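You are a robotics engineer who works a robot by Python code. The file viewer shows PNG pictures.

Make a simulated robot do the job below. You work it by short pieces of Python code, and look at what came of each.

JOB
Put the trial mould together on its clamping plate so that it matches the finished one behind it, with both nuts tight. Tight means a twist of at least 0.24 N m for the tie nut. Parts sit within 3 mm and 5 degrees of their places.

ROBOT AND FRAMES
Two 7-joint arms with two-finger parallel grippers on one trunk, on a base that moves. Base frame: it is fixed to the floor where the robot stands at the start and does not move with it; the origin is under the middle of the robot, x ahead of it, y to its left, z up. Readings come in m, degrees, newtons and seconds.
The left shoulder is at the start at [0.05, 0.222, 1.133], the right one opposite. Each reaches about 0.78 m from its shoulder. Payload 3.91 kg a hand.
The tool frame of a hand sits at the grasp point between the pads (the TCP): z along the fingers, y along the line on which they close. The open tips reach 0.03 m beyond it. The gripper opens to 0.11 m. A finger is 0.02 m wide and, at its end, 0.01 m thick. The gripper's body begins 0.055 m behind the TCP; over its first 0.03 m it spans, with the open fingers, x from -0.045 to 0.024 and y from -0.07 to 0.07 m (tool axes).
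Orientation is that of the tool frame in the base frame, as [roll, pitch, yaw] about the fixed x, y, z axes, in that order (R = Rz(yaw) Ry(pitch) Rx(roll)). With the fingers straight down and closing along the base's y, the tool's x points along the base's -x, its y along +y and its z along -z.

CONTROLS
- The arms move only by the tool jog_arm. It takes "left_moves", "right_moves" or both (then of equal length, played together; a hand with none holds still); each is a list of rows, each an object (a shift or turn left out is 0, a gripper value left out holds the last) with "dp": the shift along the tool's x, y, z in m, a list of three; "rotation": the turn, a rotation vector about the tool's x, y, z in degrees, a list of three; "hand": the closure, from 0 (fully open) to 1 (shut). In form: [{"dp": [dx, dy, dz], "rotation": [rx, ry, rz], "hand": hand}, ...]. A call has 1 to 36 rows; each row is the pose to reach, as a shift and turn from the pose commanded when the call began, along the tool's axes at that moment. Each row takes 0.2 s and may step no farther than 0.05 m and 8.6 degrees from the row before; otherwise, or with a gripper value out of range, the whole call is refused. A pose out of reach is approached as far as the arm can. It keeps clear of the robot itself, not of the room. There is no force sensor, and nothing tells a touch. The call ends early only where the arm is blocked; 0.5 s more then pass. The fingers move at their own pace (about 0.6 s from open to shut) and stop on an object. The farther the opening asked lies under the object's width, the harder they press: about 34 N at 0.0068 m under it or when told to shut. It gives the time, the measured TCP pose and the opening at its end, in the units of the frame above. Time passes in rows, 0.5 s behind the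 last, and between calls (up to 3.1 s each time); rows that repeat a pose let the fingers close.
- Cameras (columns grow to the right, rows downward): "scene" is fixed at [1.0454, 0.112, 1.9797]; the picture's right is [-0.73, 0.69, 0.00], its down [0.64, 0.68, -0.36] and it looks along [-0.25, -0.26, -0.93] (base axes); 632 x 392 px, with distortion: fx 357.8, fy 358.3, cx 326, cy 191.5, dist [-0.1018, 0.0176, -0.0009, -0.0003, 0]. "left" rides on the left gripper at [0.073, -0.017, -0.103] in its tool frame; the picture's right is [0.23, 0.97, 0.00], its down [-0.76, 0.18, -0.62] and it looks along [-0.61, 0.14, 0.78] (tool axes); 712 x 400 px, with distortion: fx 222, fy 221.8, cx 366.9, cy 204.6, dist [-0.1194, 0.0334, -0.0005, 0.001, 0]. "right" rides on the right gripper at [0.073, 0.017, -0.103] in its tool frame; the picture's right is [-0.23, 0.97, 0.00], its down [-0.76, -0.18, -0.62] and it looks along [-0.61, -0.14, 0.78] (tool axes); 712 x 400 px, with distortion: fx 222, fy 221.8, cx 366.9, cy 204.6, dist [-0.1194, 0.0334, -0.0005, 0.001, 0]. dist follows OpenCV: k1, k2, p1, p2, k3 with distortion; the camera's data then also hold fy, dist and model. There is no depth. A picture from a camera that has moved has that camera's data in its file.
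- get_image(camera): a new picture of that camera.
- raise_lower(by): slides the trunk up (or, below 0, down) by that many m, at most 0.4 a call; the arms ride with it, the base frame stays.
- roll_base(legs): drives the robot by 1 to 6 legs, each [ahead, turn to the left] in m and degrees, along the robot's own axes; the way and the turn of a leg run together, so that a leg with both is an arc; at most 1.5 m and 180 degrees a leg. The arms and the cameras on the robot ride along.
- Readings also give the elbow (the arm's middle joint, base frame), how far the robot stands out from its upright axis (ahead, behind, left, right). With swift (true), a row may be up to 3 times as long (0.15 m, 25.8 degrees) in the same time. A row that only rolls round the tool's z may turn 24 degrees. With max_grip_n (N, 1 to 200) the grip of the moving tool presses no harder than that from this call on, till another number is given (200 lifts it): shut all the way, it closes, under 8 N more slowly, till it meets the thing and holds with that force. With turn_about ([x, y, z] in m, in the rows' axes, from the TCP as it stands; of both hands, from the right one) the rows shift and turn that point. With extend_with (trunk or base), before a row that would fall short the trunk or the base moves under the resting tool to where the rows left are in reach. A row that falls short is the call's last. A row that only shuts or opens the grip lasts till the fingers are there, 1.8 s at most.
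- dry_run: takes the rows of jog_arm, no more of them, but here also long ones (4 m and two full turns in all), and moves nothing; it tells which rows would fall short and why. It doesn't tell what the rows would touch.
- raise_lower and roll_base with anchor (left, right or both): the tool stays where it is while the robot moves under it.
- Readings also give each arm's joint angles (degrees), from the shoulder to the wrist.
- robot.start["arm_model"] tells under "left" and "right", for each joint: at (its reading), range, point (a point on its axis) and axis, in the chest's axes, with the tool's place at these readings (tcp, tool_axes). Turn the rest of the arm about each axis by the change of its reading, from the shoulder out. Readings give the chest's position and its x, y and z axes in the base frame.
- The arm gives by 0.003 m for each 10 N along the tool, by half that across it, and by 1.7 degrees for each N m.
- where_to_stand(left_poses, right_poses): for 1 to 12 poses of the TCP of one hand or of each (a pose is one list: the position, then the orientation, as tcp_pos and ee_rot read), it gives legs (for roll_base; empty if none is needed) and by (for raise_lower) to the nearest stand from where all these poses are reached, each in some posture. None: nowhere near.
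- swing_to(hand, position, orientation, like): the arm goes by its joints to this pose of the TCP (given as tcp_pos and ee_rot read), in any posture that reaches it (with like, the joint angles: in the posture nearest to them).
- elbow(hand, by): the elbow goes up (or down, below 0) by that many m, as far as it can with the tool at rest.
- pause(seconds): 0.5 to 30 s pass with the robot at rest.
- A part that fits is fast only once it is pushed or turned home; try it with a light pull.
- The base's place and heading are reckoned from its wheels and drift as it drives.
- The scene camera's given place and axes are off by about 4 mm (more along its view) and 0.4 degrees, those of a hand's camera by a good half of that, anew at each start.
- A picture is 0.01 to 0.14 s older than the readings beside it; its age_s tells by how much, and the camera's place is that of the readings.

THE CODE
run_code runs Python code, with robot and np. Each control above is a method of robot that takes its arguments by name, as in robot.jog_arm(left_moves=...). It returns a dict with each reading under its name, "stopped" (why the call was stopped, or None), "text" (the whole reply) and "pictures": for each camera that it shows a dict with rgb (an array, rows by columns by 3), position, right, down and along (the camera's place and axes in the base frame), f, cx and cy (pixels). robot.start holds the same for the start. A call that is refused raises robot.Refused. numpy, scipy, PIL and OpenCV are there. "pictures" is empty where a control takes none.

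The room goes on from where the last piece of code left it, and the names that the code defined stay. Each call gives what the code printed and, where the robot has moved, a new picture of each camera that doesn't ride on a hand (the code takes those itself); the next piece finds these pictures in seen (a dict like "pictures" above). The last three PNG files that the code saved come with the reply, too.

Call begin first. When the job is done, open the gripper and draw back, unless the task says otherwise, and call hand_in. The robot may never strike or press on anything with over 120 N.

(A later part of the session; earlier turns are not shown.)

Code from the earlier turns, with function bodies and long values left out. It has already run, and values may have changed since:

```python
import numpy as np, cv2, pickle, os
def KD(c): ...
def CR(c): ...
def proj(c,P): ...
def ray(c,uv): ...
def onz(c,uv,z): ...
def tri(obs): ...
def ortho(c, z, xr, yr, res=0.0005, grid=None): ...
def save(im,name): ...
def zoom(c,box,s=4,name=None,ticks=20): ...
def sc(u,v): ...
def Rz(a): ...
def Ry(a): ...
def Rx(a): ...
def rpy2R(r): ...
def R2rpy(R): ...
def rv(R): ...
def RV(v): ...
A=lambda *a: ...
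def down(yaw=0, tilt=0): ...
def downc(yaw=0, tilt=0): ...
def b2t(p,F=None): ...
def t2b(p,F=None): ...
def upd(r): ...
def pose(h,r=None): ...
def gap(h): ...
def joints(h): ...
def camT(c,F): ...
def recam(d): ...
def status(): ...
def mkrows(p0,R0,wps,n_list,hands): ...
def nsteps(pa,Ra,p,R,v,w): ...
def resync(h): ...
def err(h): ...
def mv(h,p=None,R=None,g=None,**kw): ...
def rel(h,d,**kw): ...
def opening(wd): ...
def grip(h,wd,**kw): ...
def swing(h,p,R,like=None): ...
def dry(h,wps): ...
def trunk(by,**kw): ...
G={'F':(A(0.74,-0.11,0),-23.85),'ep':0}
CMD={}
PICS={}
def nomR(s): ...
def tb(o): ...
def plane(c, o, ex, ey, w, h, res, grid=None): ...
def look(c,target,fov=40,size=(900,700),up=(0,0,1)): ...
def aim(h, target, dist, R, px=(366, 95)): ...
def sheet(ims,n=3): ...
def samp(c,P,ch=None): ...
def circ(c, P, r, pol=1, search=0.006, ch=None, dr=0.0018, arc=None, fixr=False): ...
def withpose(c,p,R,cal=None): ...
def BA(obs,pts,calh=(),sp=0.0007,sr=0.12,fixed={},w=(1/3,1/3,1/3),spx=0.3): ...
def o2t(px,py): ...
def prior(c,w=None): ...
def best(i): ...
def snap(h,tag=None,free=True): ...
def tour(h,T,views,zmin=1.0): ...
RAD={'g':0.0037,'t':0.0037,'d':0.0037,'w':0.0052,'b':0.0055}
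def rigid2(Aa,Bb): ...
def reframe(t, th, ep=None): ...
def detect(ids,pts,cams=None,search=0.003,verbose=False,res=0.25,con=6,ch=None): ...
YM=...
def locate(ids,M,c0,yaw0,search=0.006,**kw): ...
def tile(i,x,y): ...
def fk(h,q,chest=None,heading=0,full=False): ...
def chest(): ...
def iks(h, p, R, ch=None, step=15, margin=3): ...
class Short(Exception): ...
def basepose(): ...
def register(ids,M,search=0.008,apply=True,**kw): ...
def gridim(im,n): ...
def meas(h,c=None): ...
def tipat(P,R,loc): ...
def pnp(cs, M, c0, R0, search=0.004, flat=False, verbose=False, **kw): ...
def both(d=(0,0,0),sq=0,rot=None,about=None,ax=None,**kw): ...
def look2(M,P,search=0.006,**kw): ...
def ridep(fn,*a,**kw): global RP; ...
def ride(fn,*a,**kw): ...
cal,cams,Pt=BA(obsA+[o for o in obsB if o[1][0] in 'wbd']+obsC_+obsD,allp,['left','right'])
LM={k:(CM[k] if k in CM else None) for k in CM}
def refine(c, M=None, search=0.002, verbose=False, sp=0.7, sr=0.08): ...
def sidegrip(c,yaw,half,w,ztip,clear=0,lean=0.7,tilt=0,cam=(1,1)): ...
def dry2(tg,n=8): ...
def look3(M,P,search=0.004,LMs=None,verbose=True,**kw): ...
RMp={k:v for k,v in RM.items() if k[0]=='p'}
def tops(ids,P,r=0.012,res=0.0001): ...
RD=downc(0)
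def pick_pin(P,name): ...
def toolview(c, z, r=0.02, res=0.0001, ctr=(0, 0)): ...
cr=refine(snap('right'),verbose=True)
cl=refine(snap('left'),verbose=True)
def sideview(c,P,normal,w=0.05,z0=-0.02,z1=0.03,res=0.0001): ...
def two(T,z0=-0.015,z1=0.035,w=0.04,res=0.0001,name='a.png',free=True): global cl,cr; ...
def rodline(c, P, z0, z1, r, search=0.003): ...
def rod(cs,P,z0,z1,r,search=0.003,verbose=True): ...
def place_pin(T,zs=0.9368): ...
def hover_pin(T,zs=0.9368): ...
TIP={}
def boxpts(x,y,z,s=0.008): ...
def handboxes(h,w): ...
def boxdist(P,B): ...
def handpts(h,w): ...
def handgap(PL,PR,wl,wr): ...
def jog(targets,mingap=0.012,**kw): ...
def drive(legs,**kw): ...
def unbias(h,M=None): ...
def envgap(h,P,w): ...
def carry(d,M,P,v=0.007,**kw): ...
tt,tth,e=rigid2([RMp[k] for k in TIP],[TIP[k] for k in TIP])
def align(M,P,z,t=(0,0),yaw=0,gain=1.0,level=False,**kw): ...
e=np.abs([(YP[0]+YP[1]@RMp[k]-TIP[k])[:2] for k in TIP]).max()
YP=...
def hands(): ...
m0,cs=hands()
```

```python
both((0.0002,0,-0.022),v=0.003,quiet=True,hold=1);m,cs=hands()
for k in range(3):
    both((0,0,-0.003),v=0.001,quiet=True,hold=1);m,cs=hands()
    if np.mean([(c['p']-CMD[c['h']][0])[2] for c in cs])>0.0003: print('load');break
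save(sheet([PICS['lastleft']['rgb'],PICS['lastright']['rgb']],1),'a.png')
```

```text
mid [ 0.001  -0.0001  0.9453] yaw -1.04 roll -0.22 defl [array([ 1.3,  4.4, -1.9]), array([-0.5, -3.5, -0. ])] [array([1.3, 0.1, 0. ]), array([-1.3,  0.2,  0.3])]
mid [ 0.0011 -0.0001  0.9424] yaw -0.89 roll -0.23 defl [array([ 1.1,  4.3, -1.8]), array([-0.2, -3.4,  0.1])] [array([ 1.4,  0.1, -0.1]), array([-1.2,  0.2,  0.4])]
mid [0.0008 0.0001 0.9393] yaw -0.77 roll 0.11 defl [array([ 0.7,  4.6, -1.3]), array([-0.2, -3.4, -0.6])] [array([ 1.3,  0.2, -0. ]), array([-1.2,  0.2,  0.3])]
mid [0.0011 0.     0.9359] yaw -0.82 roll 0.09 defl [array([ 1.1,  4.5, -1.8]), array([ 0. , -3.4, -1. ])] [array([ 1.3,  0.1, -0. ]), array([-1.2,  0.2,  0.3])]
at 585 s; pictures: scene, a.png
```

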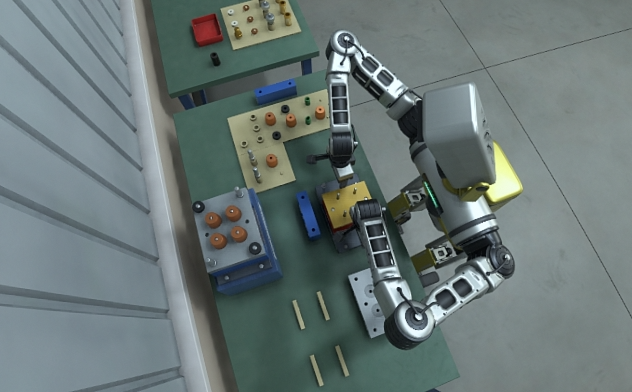

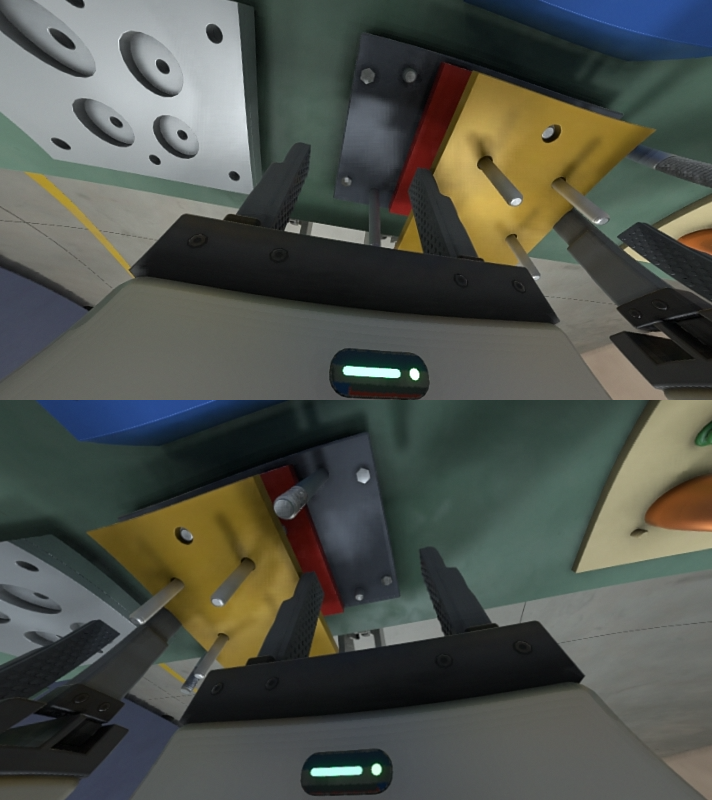

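```python
ok=True
for dz in(0.015,0.015,0.015,0.004):
    both((-0.0002,0,-dz),v=0.003,quiet=True,hold=1);m,cs=hands()
    if np.mean([(c['p']-CMD[c['h']][0])[2] for c in cs])>0.0005: print('load');ok=False;break
if ok:
    both((0,0,-0.0035),v=0.001,quiet=True,hold=1);m,cs=hands()
save(sheet([PICS['lastleft']['rgb'],PICS['lastright']['rgb']],1),'a.png')
```

```text
mid [0.0008 0.     0.9208] yaw -0.82 roll -0.33 defl [array([ 0.9,  4.6, -2.6]), array([-0.2, -3.6, -0.4])] [array([ 1.1,  0.2, -0.1]), array([-1.2,  0.1,  0.2])]
mid [0.0007 0.0001 0.906 ] yaw -0.80 roll -0.03 defl [array([ 1. ,  4.8, -1.9]), array([-0. , -3.5, -0.7])] [array([ 1.1,  0.2, -0. ]), array([-1.2,  0.1,  0.2])]
mid [0.0002 0.     0.8911] yaw -0.56 roll -0.17 defl [array([ 0.3,  4.5, -2. ]), array([ 0.2, -3.4, -0.3])] [array([1.2, 0.2, 0.1]), array([-1.3,  0.1,  0.2])]
mid [0.     0.0004 0.887 ] yaw -0.46 roll -0.05 defl [array([ 0.1,  4.8, -1.9]), array([ 0.3, -3. , -0.6])] [array([1.2, 0. , 0.1]), array([-1.3,  0. ,  0.2])]
mid [0.0003 0.     0.884 ] yaw -0.60 roll 0.10 defl [array([ 0.6,  4.6, -1.1]), array([ 0.3, -3.5, -0.4])] [array([ 1.1, -0. ,  0. ]), array([-1.1, -0. ,  0.3])]
at 591 s; pictures: scene, a.png
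```

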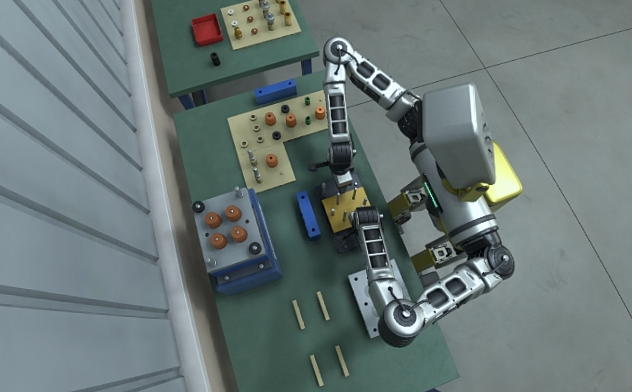

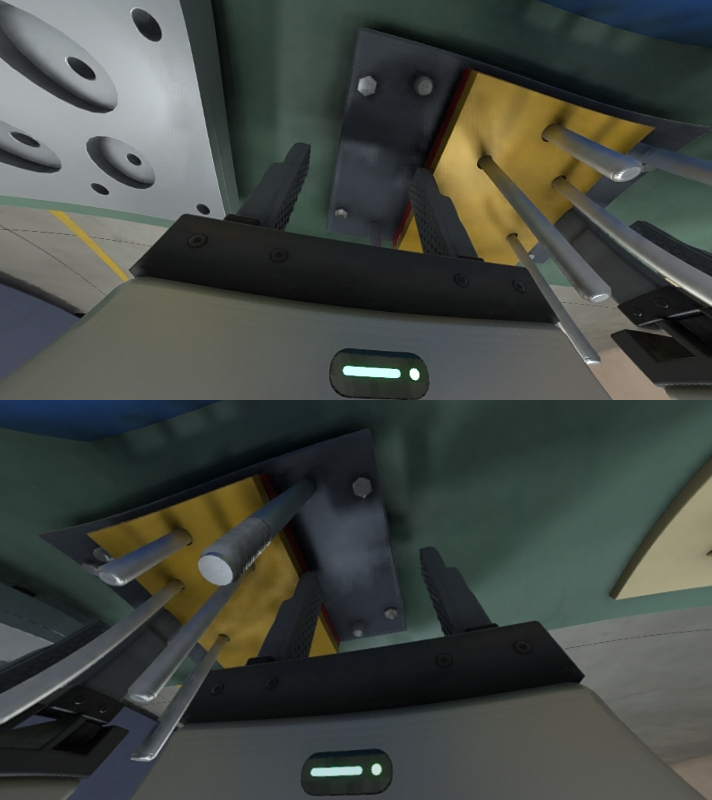

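```python
both((0,0,-0.0015),v=0.001,quiet=True,hold=1);m,cs=hands()
both(sq=-0.010,v=0.002,quiet=True)
both((0,0,0.14),v=0.015)
m,cs=hands()
print(onz(cs[0],proj(cs[0],[(0.073,0.059,0.8633)]),0.8633))
save(sheet([ortho(c,0.8633,(-0.1,0.1),(-0.13,0.13),0.0003,grid=0.02) for c in cs],2),'a.png')
```

```text
mid [0.0001 0.0001 0.8836] yaw -0.60 roll 0.19 defl [array([0.4, 4.6, 0.1]), array([ 0.1, -3.3,  0.5])] [array([0.7, 0. , 0.2]), array([-0.9,  0.1,  0.2])]
left at [-0.0009  0.1069  1.0229] err mm [-1.7 -1.2 -0.9] deg [-0.2 -0.   0. ] gap 0.0701 elb z 1.24
right at [-0.0024 -0.1091  1.0231] err mm [-1.2 -0.   0.4] deg [-0.1 -0.   0.2] gap 0.0703 elb z 1.19
mid [-0.0004 -0.001   1.0237] yaw -0.41 roll 0.12 defl [array([-0.4, -0.8,  0.1]), array([ 0.1, -0.1,  0.7])] [array([-0.2, -0.1, -0.1]), array([-0.1, -0.1,  0.2])]
[[0.073  0.059  0.8633]]
at 596 s; pictures: scene, a.png
```

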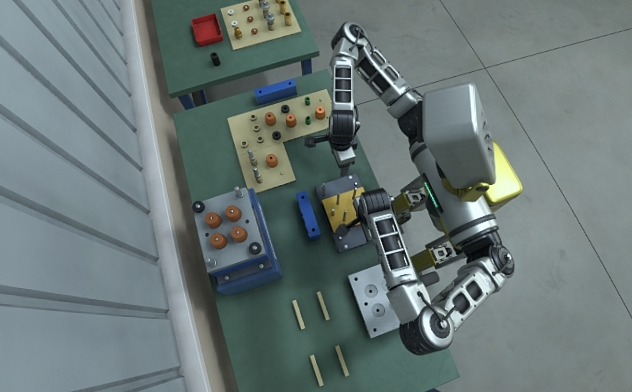

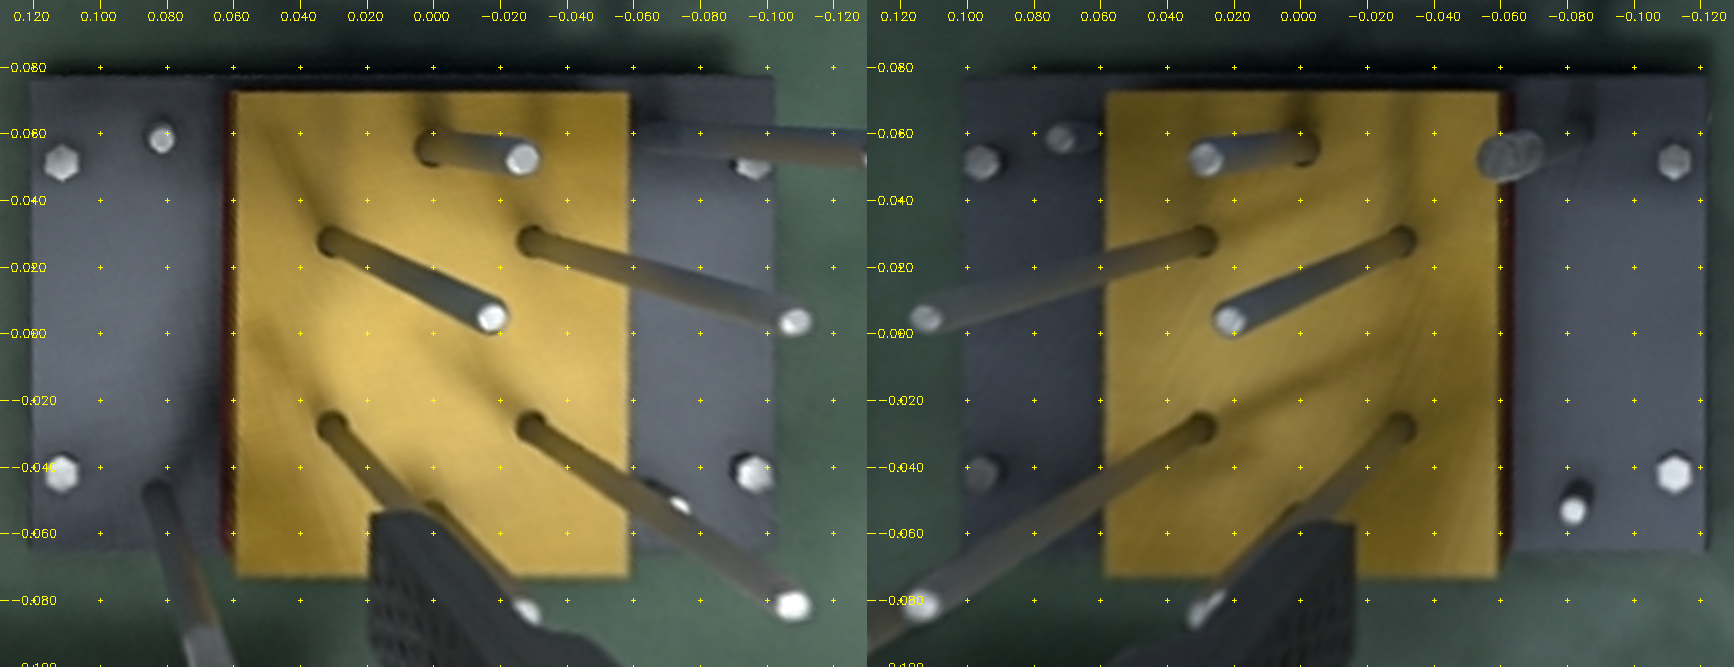

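```python
mv('left',A(0.02,0.24,1.06),downc(-90,30),0.0,quiet=True)
mv('right',A(0.0,-0.2,1.03),downc(0),opening(0.05),quiet=True)
LT={'ecA':Pt['ecA'],'ecB':Pt['ecB'],'ecC':Pt['ecC'],'ecD':Pt['ecD'],'bf':LM['bf'],'bn':LM['bn']};RAD['e']=0.0046
cs=[]
for P,Rr in[(A(-0.03,-0.41,0.95),downc(0)),(A(0.0,-0.44,0.95),down(-90)),(A(0.04,-0.41,0.95),down(-10))]:
    mv('right',P+A(0,0,0.03),Rr,quiet=True);cs.append(refine(snap('right'),LT,verbose=True))
csS=cs
save(sheet([ortho(c,0.864,(-0.03,0.04),(-0.48,-0.35),0.00016,grid=0.01) for c in cs],2),'a.png')
```

```text
refine right [-0.38  0.22 -0.21  0.01  0.01 -0.01] ['ecC', 'bn'] px 0.05
refine right [-0.05 -0.35  0.04 -0.01 -0.   -0.05] ['ecA', 'ecB', 'ecC', 'bf'] px 0.18
refine right [-0.06 -0.46  0.01 -0.01  0.   -0.03] ['ecA', 'ecB', 'ecC', 'ecD', 'bn'] px 0.13
at 609 s; pictures: scene, a.png
```

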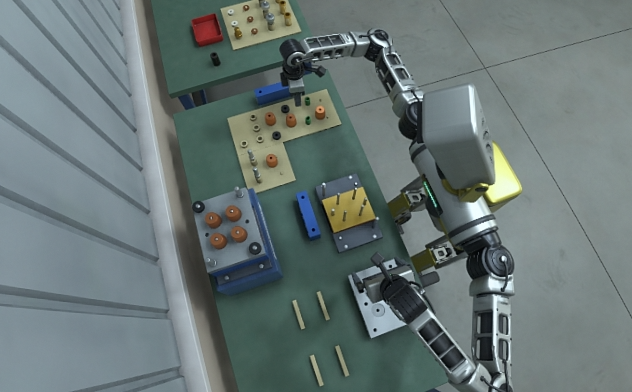

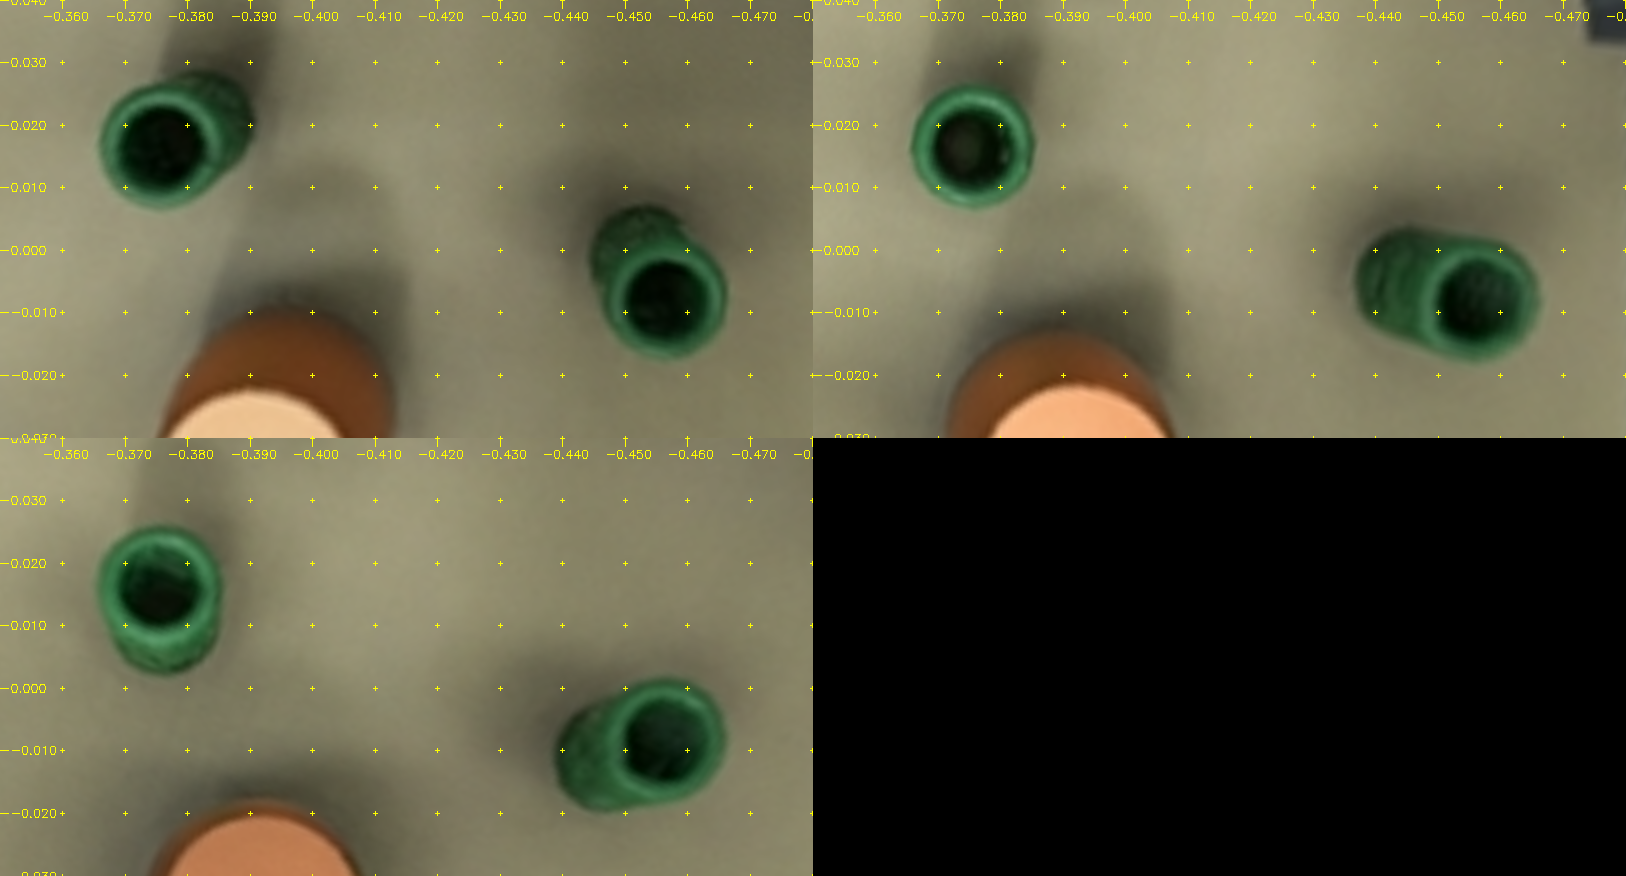

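```python
def pick(h,P,ztcp,Rr,w,force,zup,M=None,zh=None):
    P=A(P)[:2]
    mv(h,A(*P,zh or ztcp+0.07),Rr,opening(w),quiet=True)
    mv(h,A(*P,ztcp+0.004),Rr,v=0.012,hold=1,quiet=True)
    c=refine(snap(h),M) if M else snap(h)
    d=A(*P,ztcp)-c['p'];print('offset',(d*1e3).round(1))
    assert np.linalg.norm(d[:2])<0.004
    rel(h,d*A(0.8,0.8,1),v=0.002,hold=1,quiet=True)
    mv(h,g=1.0,max_grip_n=force)
    c=refine(snap(h,free=False),M) if M else snap(h,free=False)
    off=c['R'].T@(A(*P,c['p'][2])-c['p']);print('part in tool',(off*1e3).round(1),'TCP z',c['p'][2].round(4));G['pickc']=c
    rel(h,(0,0,0.015),v=0.005,quiet=True)
    mv(h,A(*P,zup),Rr,v=0.02)
    return off,c['p'][2]
mv('right',A(0.0163,-0.3757,0.96),down(-90),quiet=True)
off,zp=pick('right',(0.0163,-0.3757),0.875,RD,0.04,12,1.02,LT)
mv('left',A(0.01,0.18,0.975),downc(-90,65),quiet=True)
T=A(0.056,0,0.9113)
mv('right',A(0.056,-0.1,1.02),RD,v=0.025,quiet=True)
mv('right',A(0.056,0,1.02),RD,v=0.02,quiet=True)
mv('right',A(0.056,0,0.965),RD,v=0.012,hold=1)
two(T,-0.02,0.05,0.05,0.0001)
save(sheet([cl['rgb'],cr['rgb']],1),'b.png')
```

```text
offset [-0.7 -1.  -3.7]
right at [ 0.0157 -0.3767  0.8745] err mm [-0.1 -0.2 -0.8] deg [0.1 0.1 0.1] gap 0.0197 elb z 1.10
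part in tool [ 0.1 -0.4  0. ] TCP z 0.8747
right at [ 0.0154 -0.3758  1.0215] err mm [-0.9 -0.1  1.5] deg [0.1 0.1 0.1] gap 0.0196 elb z 1.10
right at [0.0556 0.0011 0.9646] err mm [-0.4  1.1 -0.4] deg [0.1 0.1 0.1] gap 0.0196 elb z 1.12
TCP [0.0566 0.0016 0.9652] defl [0.6 1.6 0.2] [0.04 0.01 0.01]
at 628 s; pictures: scene, a.png, b.png
```

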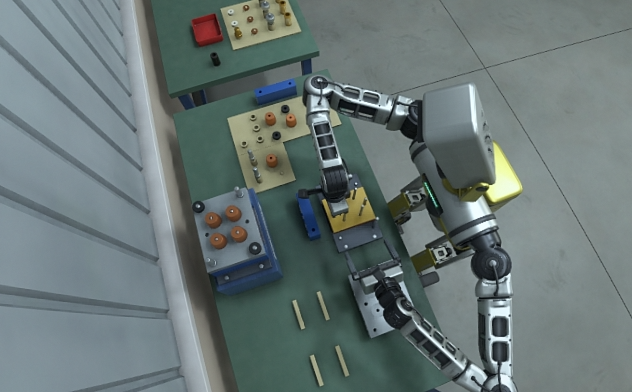

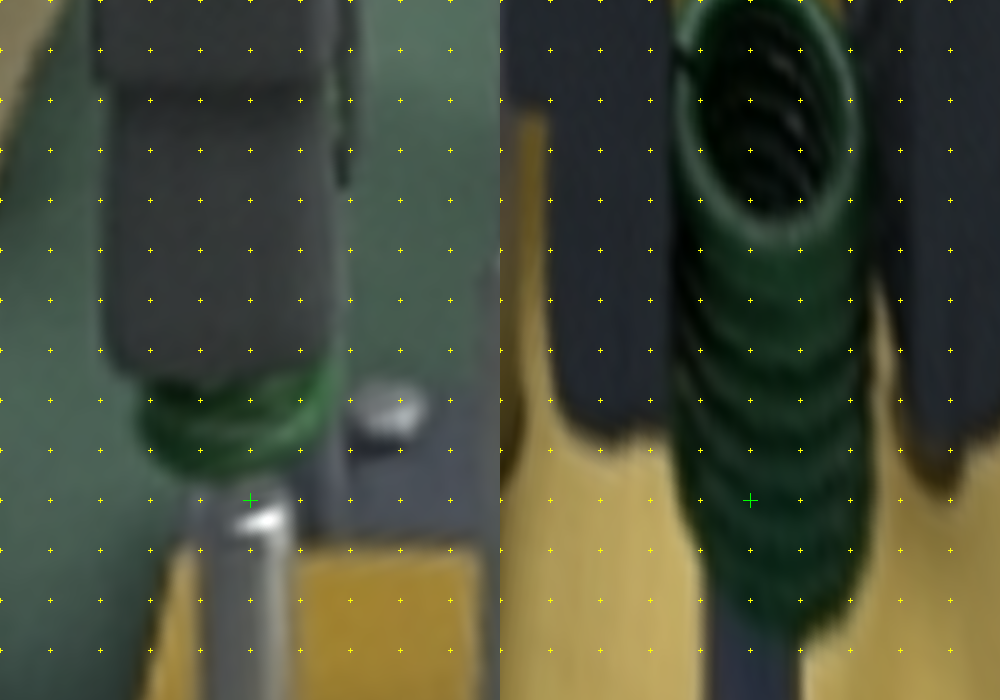

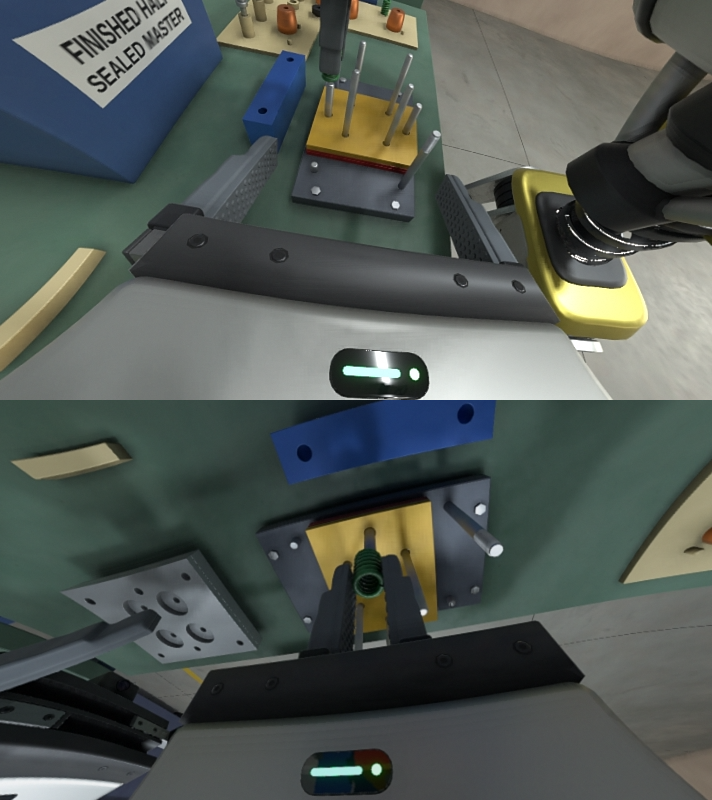

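```python
rel('right',(-0.0008,-0.002,-0.004),v=0.002,hold=1,quiet=True);two(T,-0.02,0.05,0.05,0.0001,name='b.png')
if np.linalg.norm(cr['p'][:2]-T[:2])<0.0013:
    rel('right',(0,0,-0.010),v=0.002,hold=1,quiet=True);two(T,-0.02,0.05,0.05,0.0001,free=False)
```

```text
TCP [ 0.0551 -0.0007  0.9617] defl [-0.1  1.3  0.7] [ 0.04  0.01 -0.03]
TCP [ 0.0553 -0.0007  0.9518] defl [0.1 1.3 0.8] [ 0.22 -0.07 -0.01]
at 630 s; pictures: scene, b.png, a.png
```

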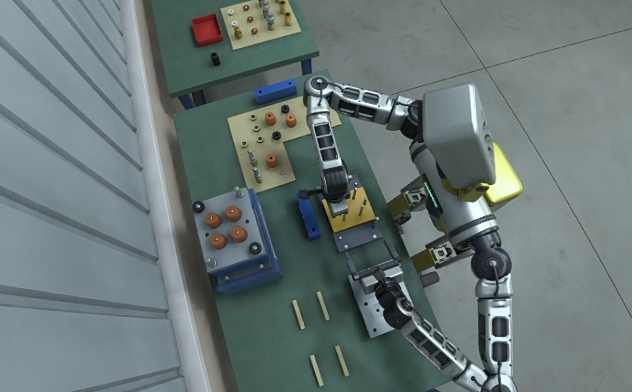

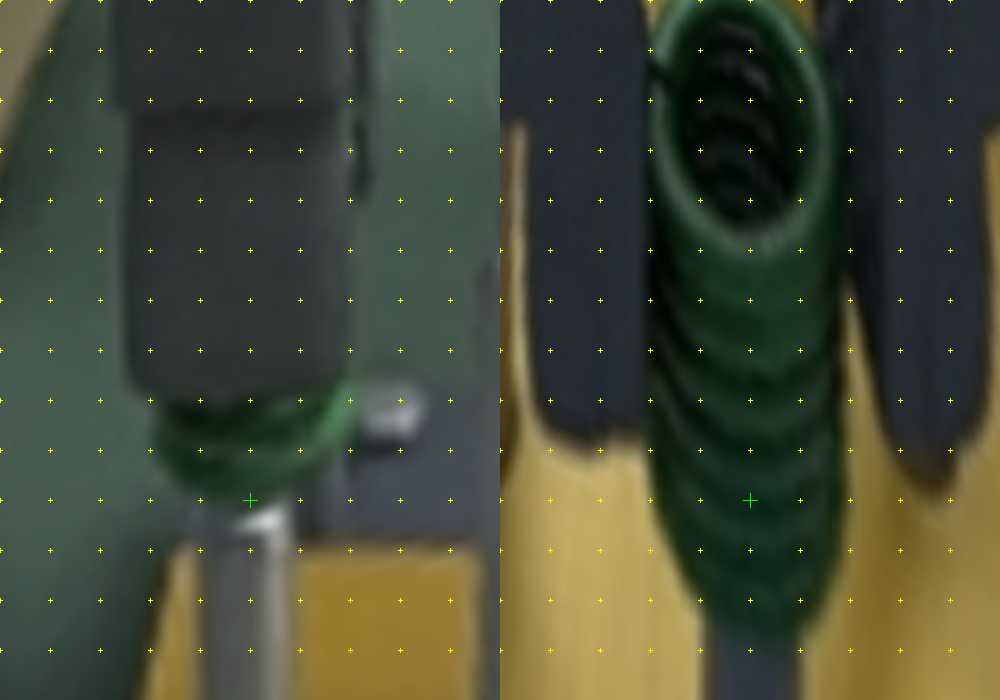

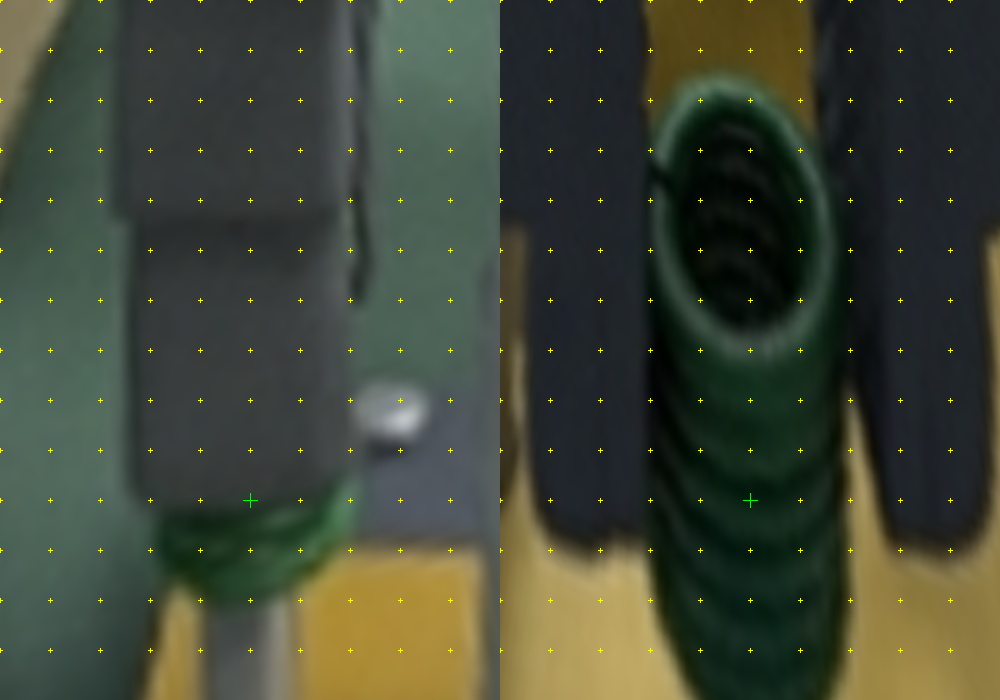

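```python
def lower(h,z,step=0.012,v=0.003,lim=0.0018,M=None,d=(0,0)):
    c=refine(snap(h,free=False),M);b=(c['p']-CMD[h][0])[2];first=True
    while CMD[h][0][2]+b>z+0.0002:
        dz=min(step,CMD[h][0][2]+b-z)
        rel(h,(d[0]*first,d[1]*first,-dz),v=v,hold=1,quiet=True);first=False
        c=refine(snap(h,free=False),M);e=c['p']-CMD[h][0];r=rv(c['R']@CMD[h][1].T)
        print(' TCP',c['p'],'defl',(e*1e3).round(1),r.round(2))
        if e[2]-b>lim or np.abs(r).max()>1.2: print('contact');return False
    return True
if lower('right',0.9087,d=(0.0007,0.0004)):
    grip('right',0.032,quiet=True);rel('right',(0,0,0.11),v=0.015,quiet=True)
    two(T,-0.06,0.02,0.05,0.0001,name='b.png')
    mv('right',A(0.03,-0.2,1.02),RD,quiet=True)
    off,zp=pick('right',(-0.0081,-0.4560),0.875,RD,0.04,12,1.02,LT,zh=0.99)
    T=A(-0.056,0,0.9113)
    mv('right',A(-0.03,-0.15,1.02),RD,v=0.025,quiet=True)
    mv('right',A(-0.056,-0.001,1.02),RD,v=0.02,quiet=True)
    mv('right',A(-0.056,-0.001,0.963),RD,v=0.012,hold=1)
    two(T,-0.02,0.05,0.05,0.0001)
```

```text
TCP [ 0.0554 -0.0005  0.9391] defl [-0.5  1.1  0.1] [ 0.01  0.02 -0.02]
 TCP [ 0.0561 -0.0005  0.9272] defl [0.2 1.1 0.2] [ 0.04 -0.   -0.08]
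 TCP [ 0.0559 -0.0006  0.9159] defl [0.  1.  0.9] [ 0.2  -0.01 -0.01]
 TCP [ 0.056  -0.0005  0.9092] defl [0.1 1.1 1.2] [ 0.15 -0.1  -0.06]
TCP [ 0.0557 -0.0012  1.0189] defl [-0.2  0.4  1. ] [ 0.15 -0.12 -0.06]
offset [-1.2  0.2 -3.6]
right at [-0.0077 -0.4561  0.8763] err mm [ 1.4 -0.3  0.9] deg [0.2 0.1 0.1] gap 0.0199 elb z 1.11
part in tool [-0.4  0.1 -0. ] TCP z 0.8752
right at [-0.0083 -0.4563  1.0202] err mm [-0.2 -0.3  0.2] deg [0.2 0.1 0.1] gap 0.0196 elb z 1.10
right at [-0.0578 -0.002   0.9638] err mm [-1.8 -1.   0.8] deg [ 0.  -0.1  0.2] gap 0.0196 elb z 1.12
TCP [-0.0569 -0.0017  0.9639] defl [-0.9 -0.7  0.9] [-0.   -0.13  0.09]
at 656 s; pictures: scene, b.png, a.png
```

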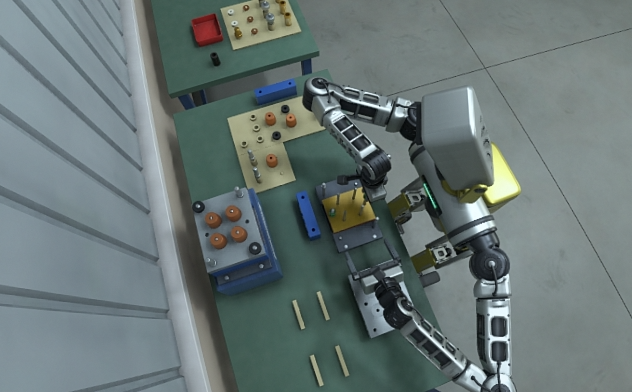

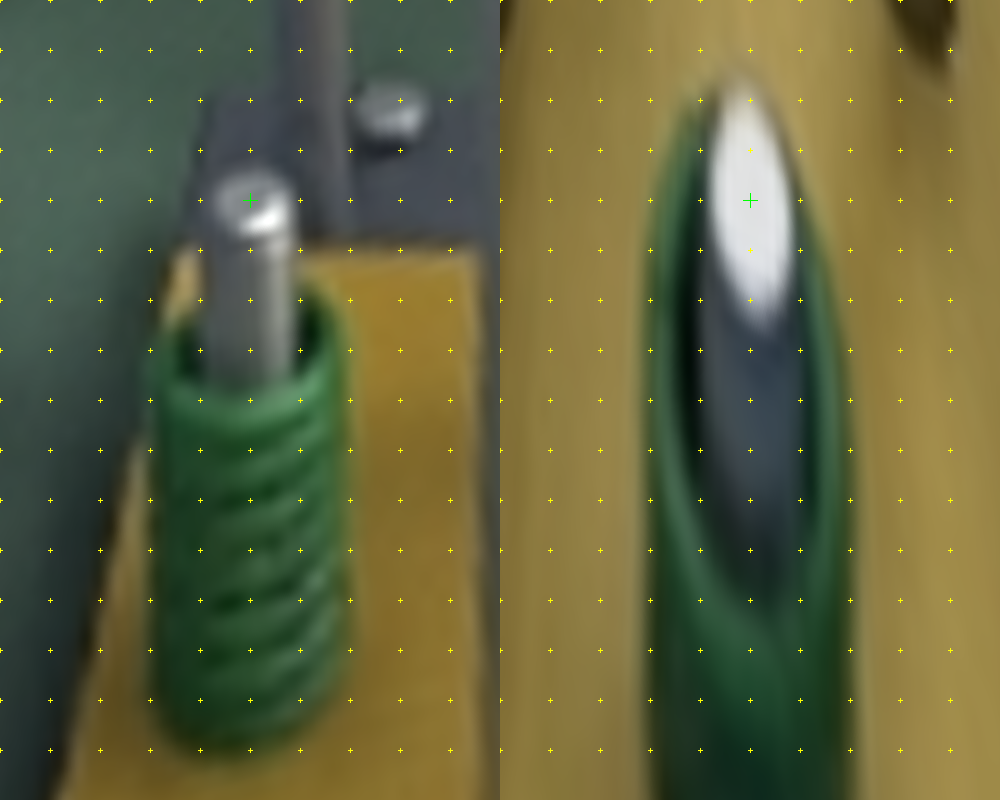

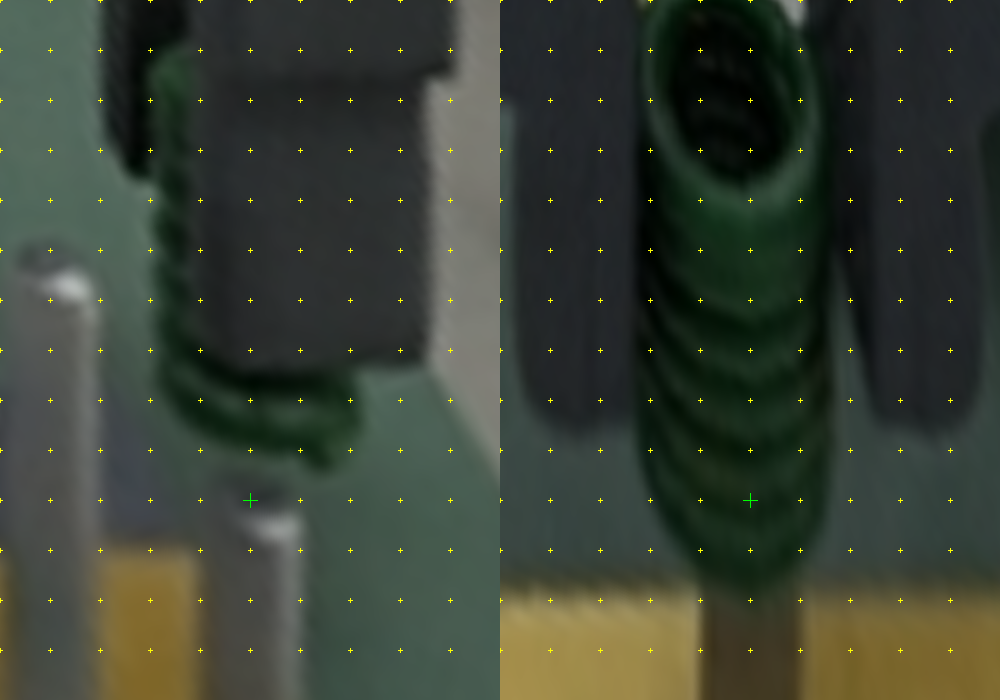

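```python
rel('right',(0.0009,0.0014,-0.003),v=0.002,hold=1,quiet=True);two(T,-0.02,0.05,0.05,0.0001,name='b.png')
if np.linalg.norm(cr['p'][:2]-T[:2])<0.0012:
    if lower('right',0.9092,step=0.009,v=0.0025):
        grip('right',0.032,quiet=True);rel('right',(0,0,0.11),v=0.015,quiet=True)
        two(T,-0.06,0.02,0.05,0.0001);save(sheet([cl['rgb'],cr['rgb']],1),'c.png')
```

```text
TCP [-0.0549  0.0005  0.9611] defl [0.2 0.1 1.1] [ 0.06 -0.14  0.04]
at 657 s; pictures: scene, b.png
```

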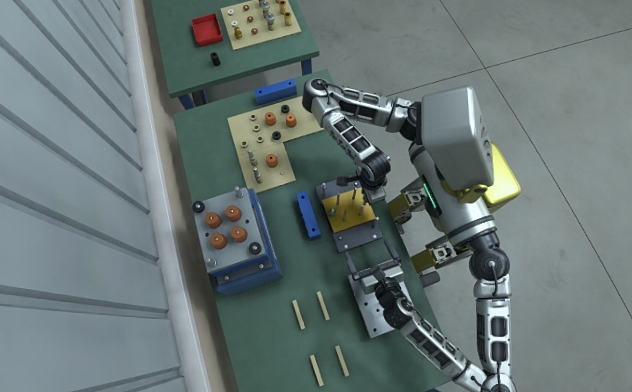

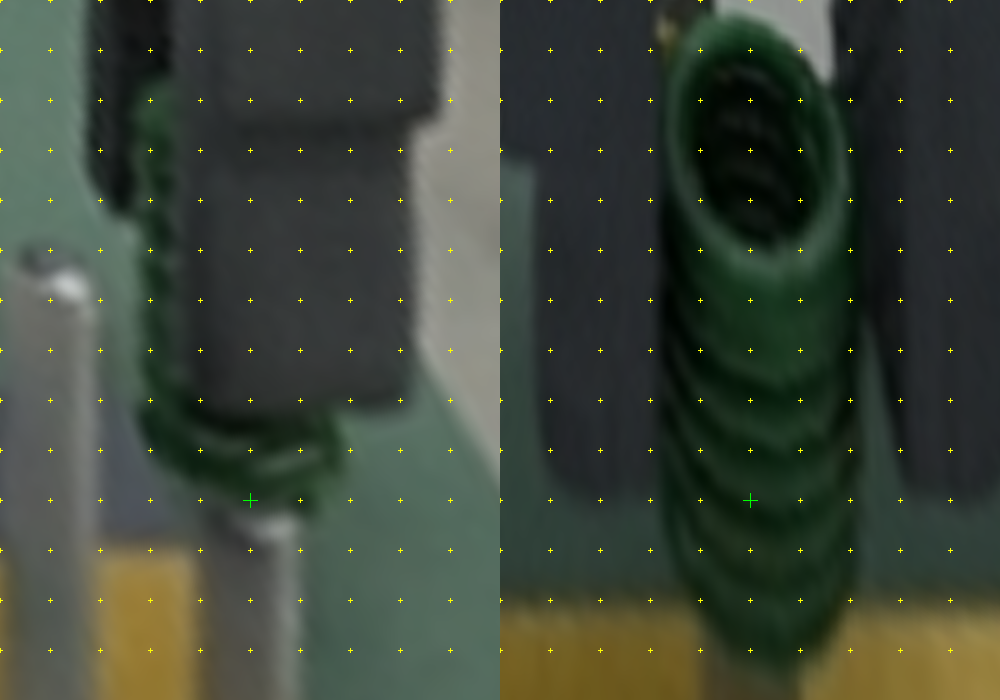

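```python
if lower('right',0.9092,step=0.009,v=0.0025,d=(-0.0008,-0.0006)):
    grip('right',0.032,quiet=True);rel('right',(0,0,0.11),v=0.015,quiet=True)
    two(T,-0.06,0.02,0.05,0.0001);save(sheet([cl['rgb'],cr['rgb']],1),'c.png')
```

```text
TCP [-0.0562  0.      0.9522] defl [-0.3  0.2  1.2] [ 0.08 -0.16  0.04]
 TCP [-0.0561  0.0002  0.9423] defl [-0.2  0.4  0.3] [ 0.08 -0.04  0.09]
 TCP [-0.0557  0.0004  0.9336] defl [0.2 0.6 0.6] [ 0.06 -0.06  0.09]
 TCP [-0.056   0.0001  0.9246] defl [-0.1  0.3  0.6] [ 0.06 -0.09  0.09]
 TCP [-0.0562 -0.0005  0.916 ] defl [-0.3 -0.3  1. ] [ 0.1 -0.1  0.1]
 TCP [-0.0559  0.0003  0.9083] defl [-0.   0.5  0.3] [ 0.06 -0.08  0.1 ]
TCP [-0.0567 -0.      1.0192] defl [-0.8  0.2  1.2] [ 0.08 -0.13  0.11]
at 666 s; pictures: scene, a.png, c.png
```

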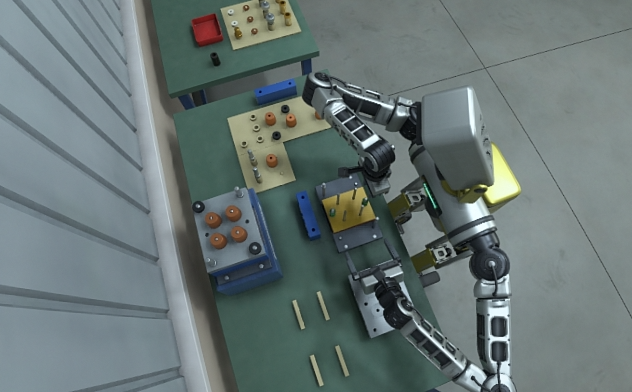

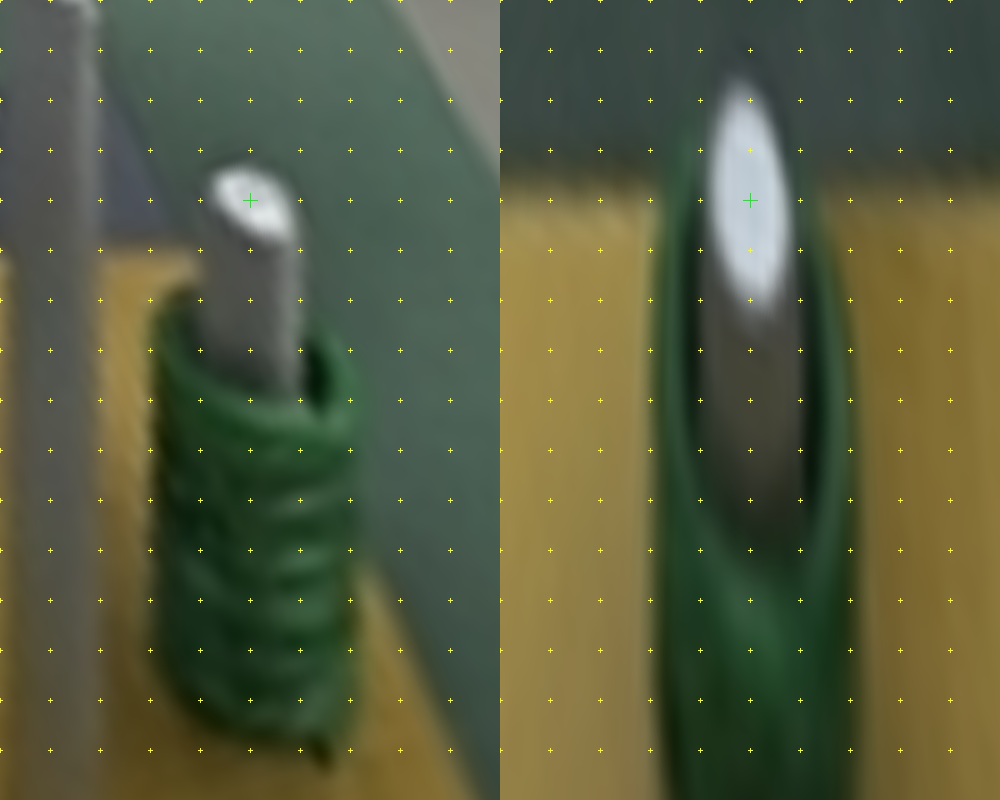

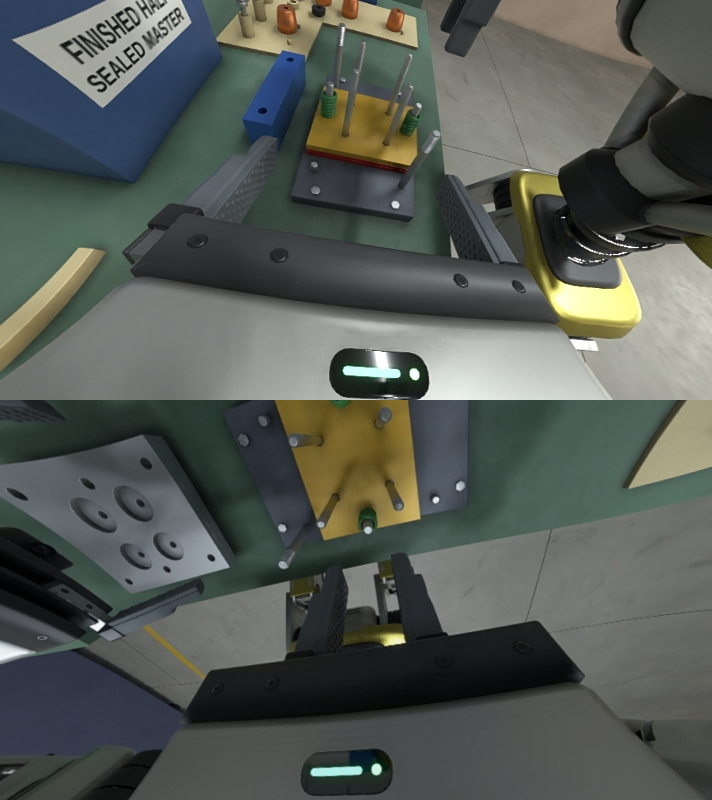

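```python
SM={'b0':A(0.058,0,0),'b1':A(-0.058,0,0)}
LMB=dict(LM);LM={k:v for k,v in LM.items() if k[0]!='b'}
LT={k:v for k,v in LT.items() if k[0]!='b'}
mv('right',A(0.0,-0.2,1.03),RD,opening(0.06),quiet=True)
mv('right',A(0.06,-0.535,0.98),RD,quiet=True)
c=refine(snap('right'),LT,verbose=True)
SP=pnp(c,SM,(0.093,-0.5365,0.8773),np.eye(3),flat=True,verbose=True)
save(c['rgb'],'a.png');status()
```

```text
refine right [ 0.11 -0.29 -0.33 -0.02  0.   -0.02] ['ecA', 'ecB'] px 0.11
pnp [ 0.0932 -0.5367  0.8773] rpy [0.   0.   0.14] ['b0', 'b1'] px 0.16
left [0.0091 0.1797 0.9755] z [-0.003 -0.906 -0.423] y [-1.     0.004 -0.001] gap 0.1099 q [ 70.4  71.1 -77.3 135.2 -54.6  36.4 -50.1] elb [-0.136  0.602  1.058]
right [ 0.0616 -0.5364  0.9798] z [-0.     0.003 -1.   ] y [ 0.005 -1.    -0.003] gap 0.0596 q [ 84.1  83.3 -66.   62.4 -99.1 105.8 -22.3] elb [-0.191 -0.411  1.095]
base [-0.292   0.1009] -0.01 chest [-0.2947  0.1028  1.0925] out [0.454, 0.293, 0.56, 0.695] t 670.9
at 671 s; pictures: scene, a.png
```

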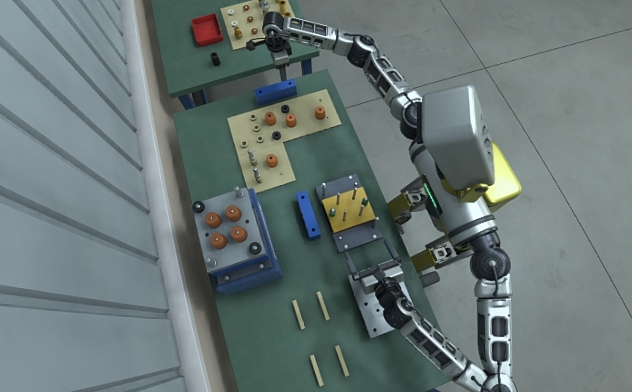

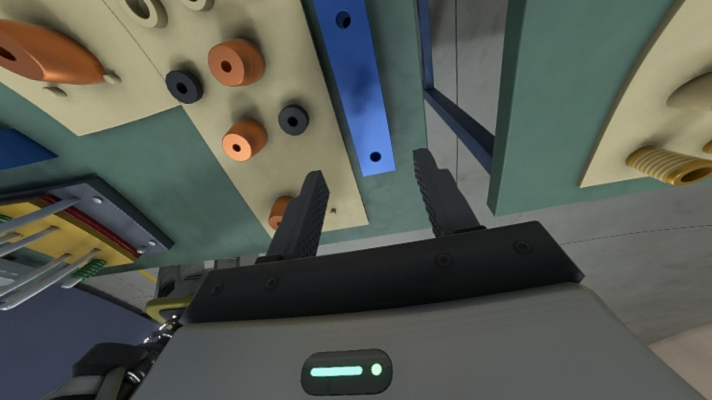

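```python
off,zp=pick('right',SP[0],0.886,downc(0.1),0.06,200,0.905,LT,zh=0.96)
c=snap('right',free=False)
def inhand(c,M,loc):
    out={}
    for k,v in M.items():
        f=circ(c,c['p']+c['R']@A(loc(v)),RAD[k[0]],1,0.003,dr=0.0015)
        if f: out[k]=c['R'].T@(f['P']-c['p']);print(k,(out[k]*1e3).round(2),'r %.1f'%(f['r']*1e3),'res %.2f'%f['res'])
    return out
zt=zp-0.8773
inhand(G['pickc'],SM,lambda v:(v[0],0,zt));inhand(c,SM,lambda v:(v[0],0,zt))
save(c['rgb'],'a.png')
```

```text
offset [-0.1 -0.  -3.3]
right at [ 0.0938 -0.5355  0.8872] err mm [0.6 1.2 0.5] deg [ 0.1 -0.1  0.1] gap 0.0358 elb z 1.08
part in tool [-0.8  0.7 -0. ] TCP z 0.8861
right at [ 0.0938 -0.5368  0.9057] err mm [ 0.5 -0.1  0.7] deg [0.1 0.  0.1] gap 0.0358 elb z 1.08
b0 [57.08  0.28  8.8 ] r 5.6 res 0.07
b1 [-58.27   1.62   8.8 ] r 5.4 res 0.45
b0 [57.05  0.29  8.8 ] r 5.7 res 0.07
b1 [-59.02   0.85   8.8 ] r 6.1 res 0.34
at 677 s; pictures: scene, a.png
```

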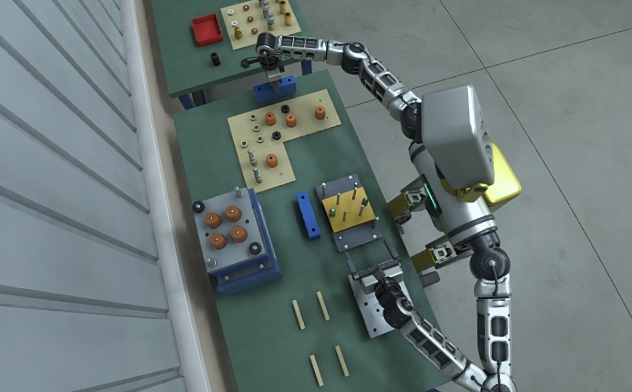

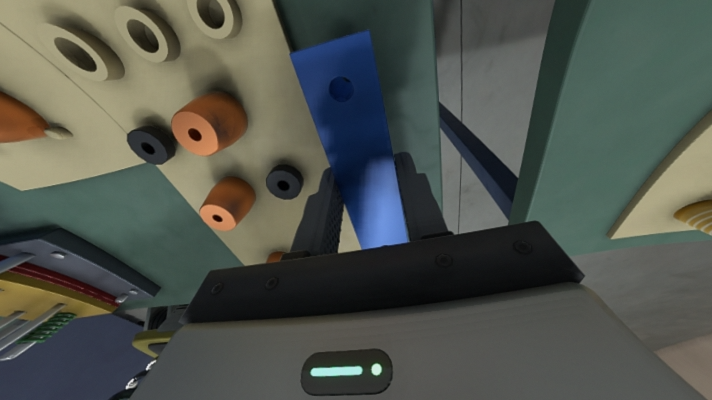

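```python
ims=[]
for k in('bf','bn','b1','b2'):
    P=LMB[k];cand=[]
    for i in range(27,PICS['lastright']['id'] if False else G['n']-2):
        c=PICS[i]
        if 'rd' not in c: continue
        c=best(c);d=c['position']-P;ang=np.degrees(np.arctan2(np.linalg.norm(d[:2]),d[2]));uv=proj(c,P)[0]
        if 10<uv[0]<700 and 8<uv[1]<200 and d[2]>0.1: cand.append((ang,i))
    cand.sort();print(k,[(round(a,1),i) for a,i in cand[:4]])
    for a,i in cand[:4]:
        im=ortho(best(i),P[2],(P[0]-0.01,P[0]+0.01),(P[1]-0.01,P[1]+0.01),0.0001)[:200,:200]
        ims.append(np.clip((im/255.)**0.6*300,0,255).astype(np.uint8))
save(sheet(ims,4),'a.png')
```

```text
bf [(np.float64(6.1), 338), (np.float64(13.6), 68), (np.float64(18.5), 32), (np.float64(18.6), 34)]
bn [(np.float64(4.2), 34), (np.float64(18.3), 35), (np.float64(20.8), 65), (np.float64(20.8), 33)]
b1 [(np.float64(2.7), 264), (np.float64(8.8), 67), (np.float64(11.7), 321), (np.float64(14.1), 310)]
b2 [(np.float64(6.5), 161), (np.float64(14.4), 67), (np.float64(15.2), 321), (np.float64(15.8), 124)]
at 677 s; pictures: a.png
```

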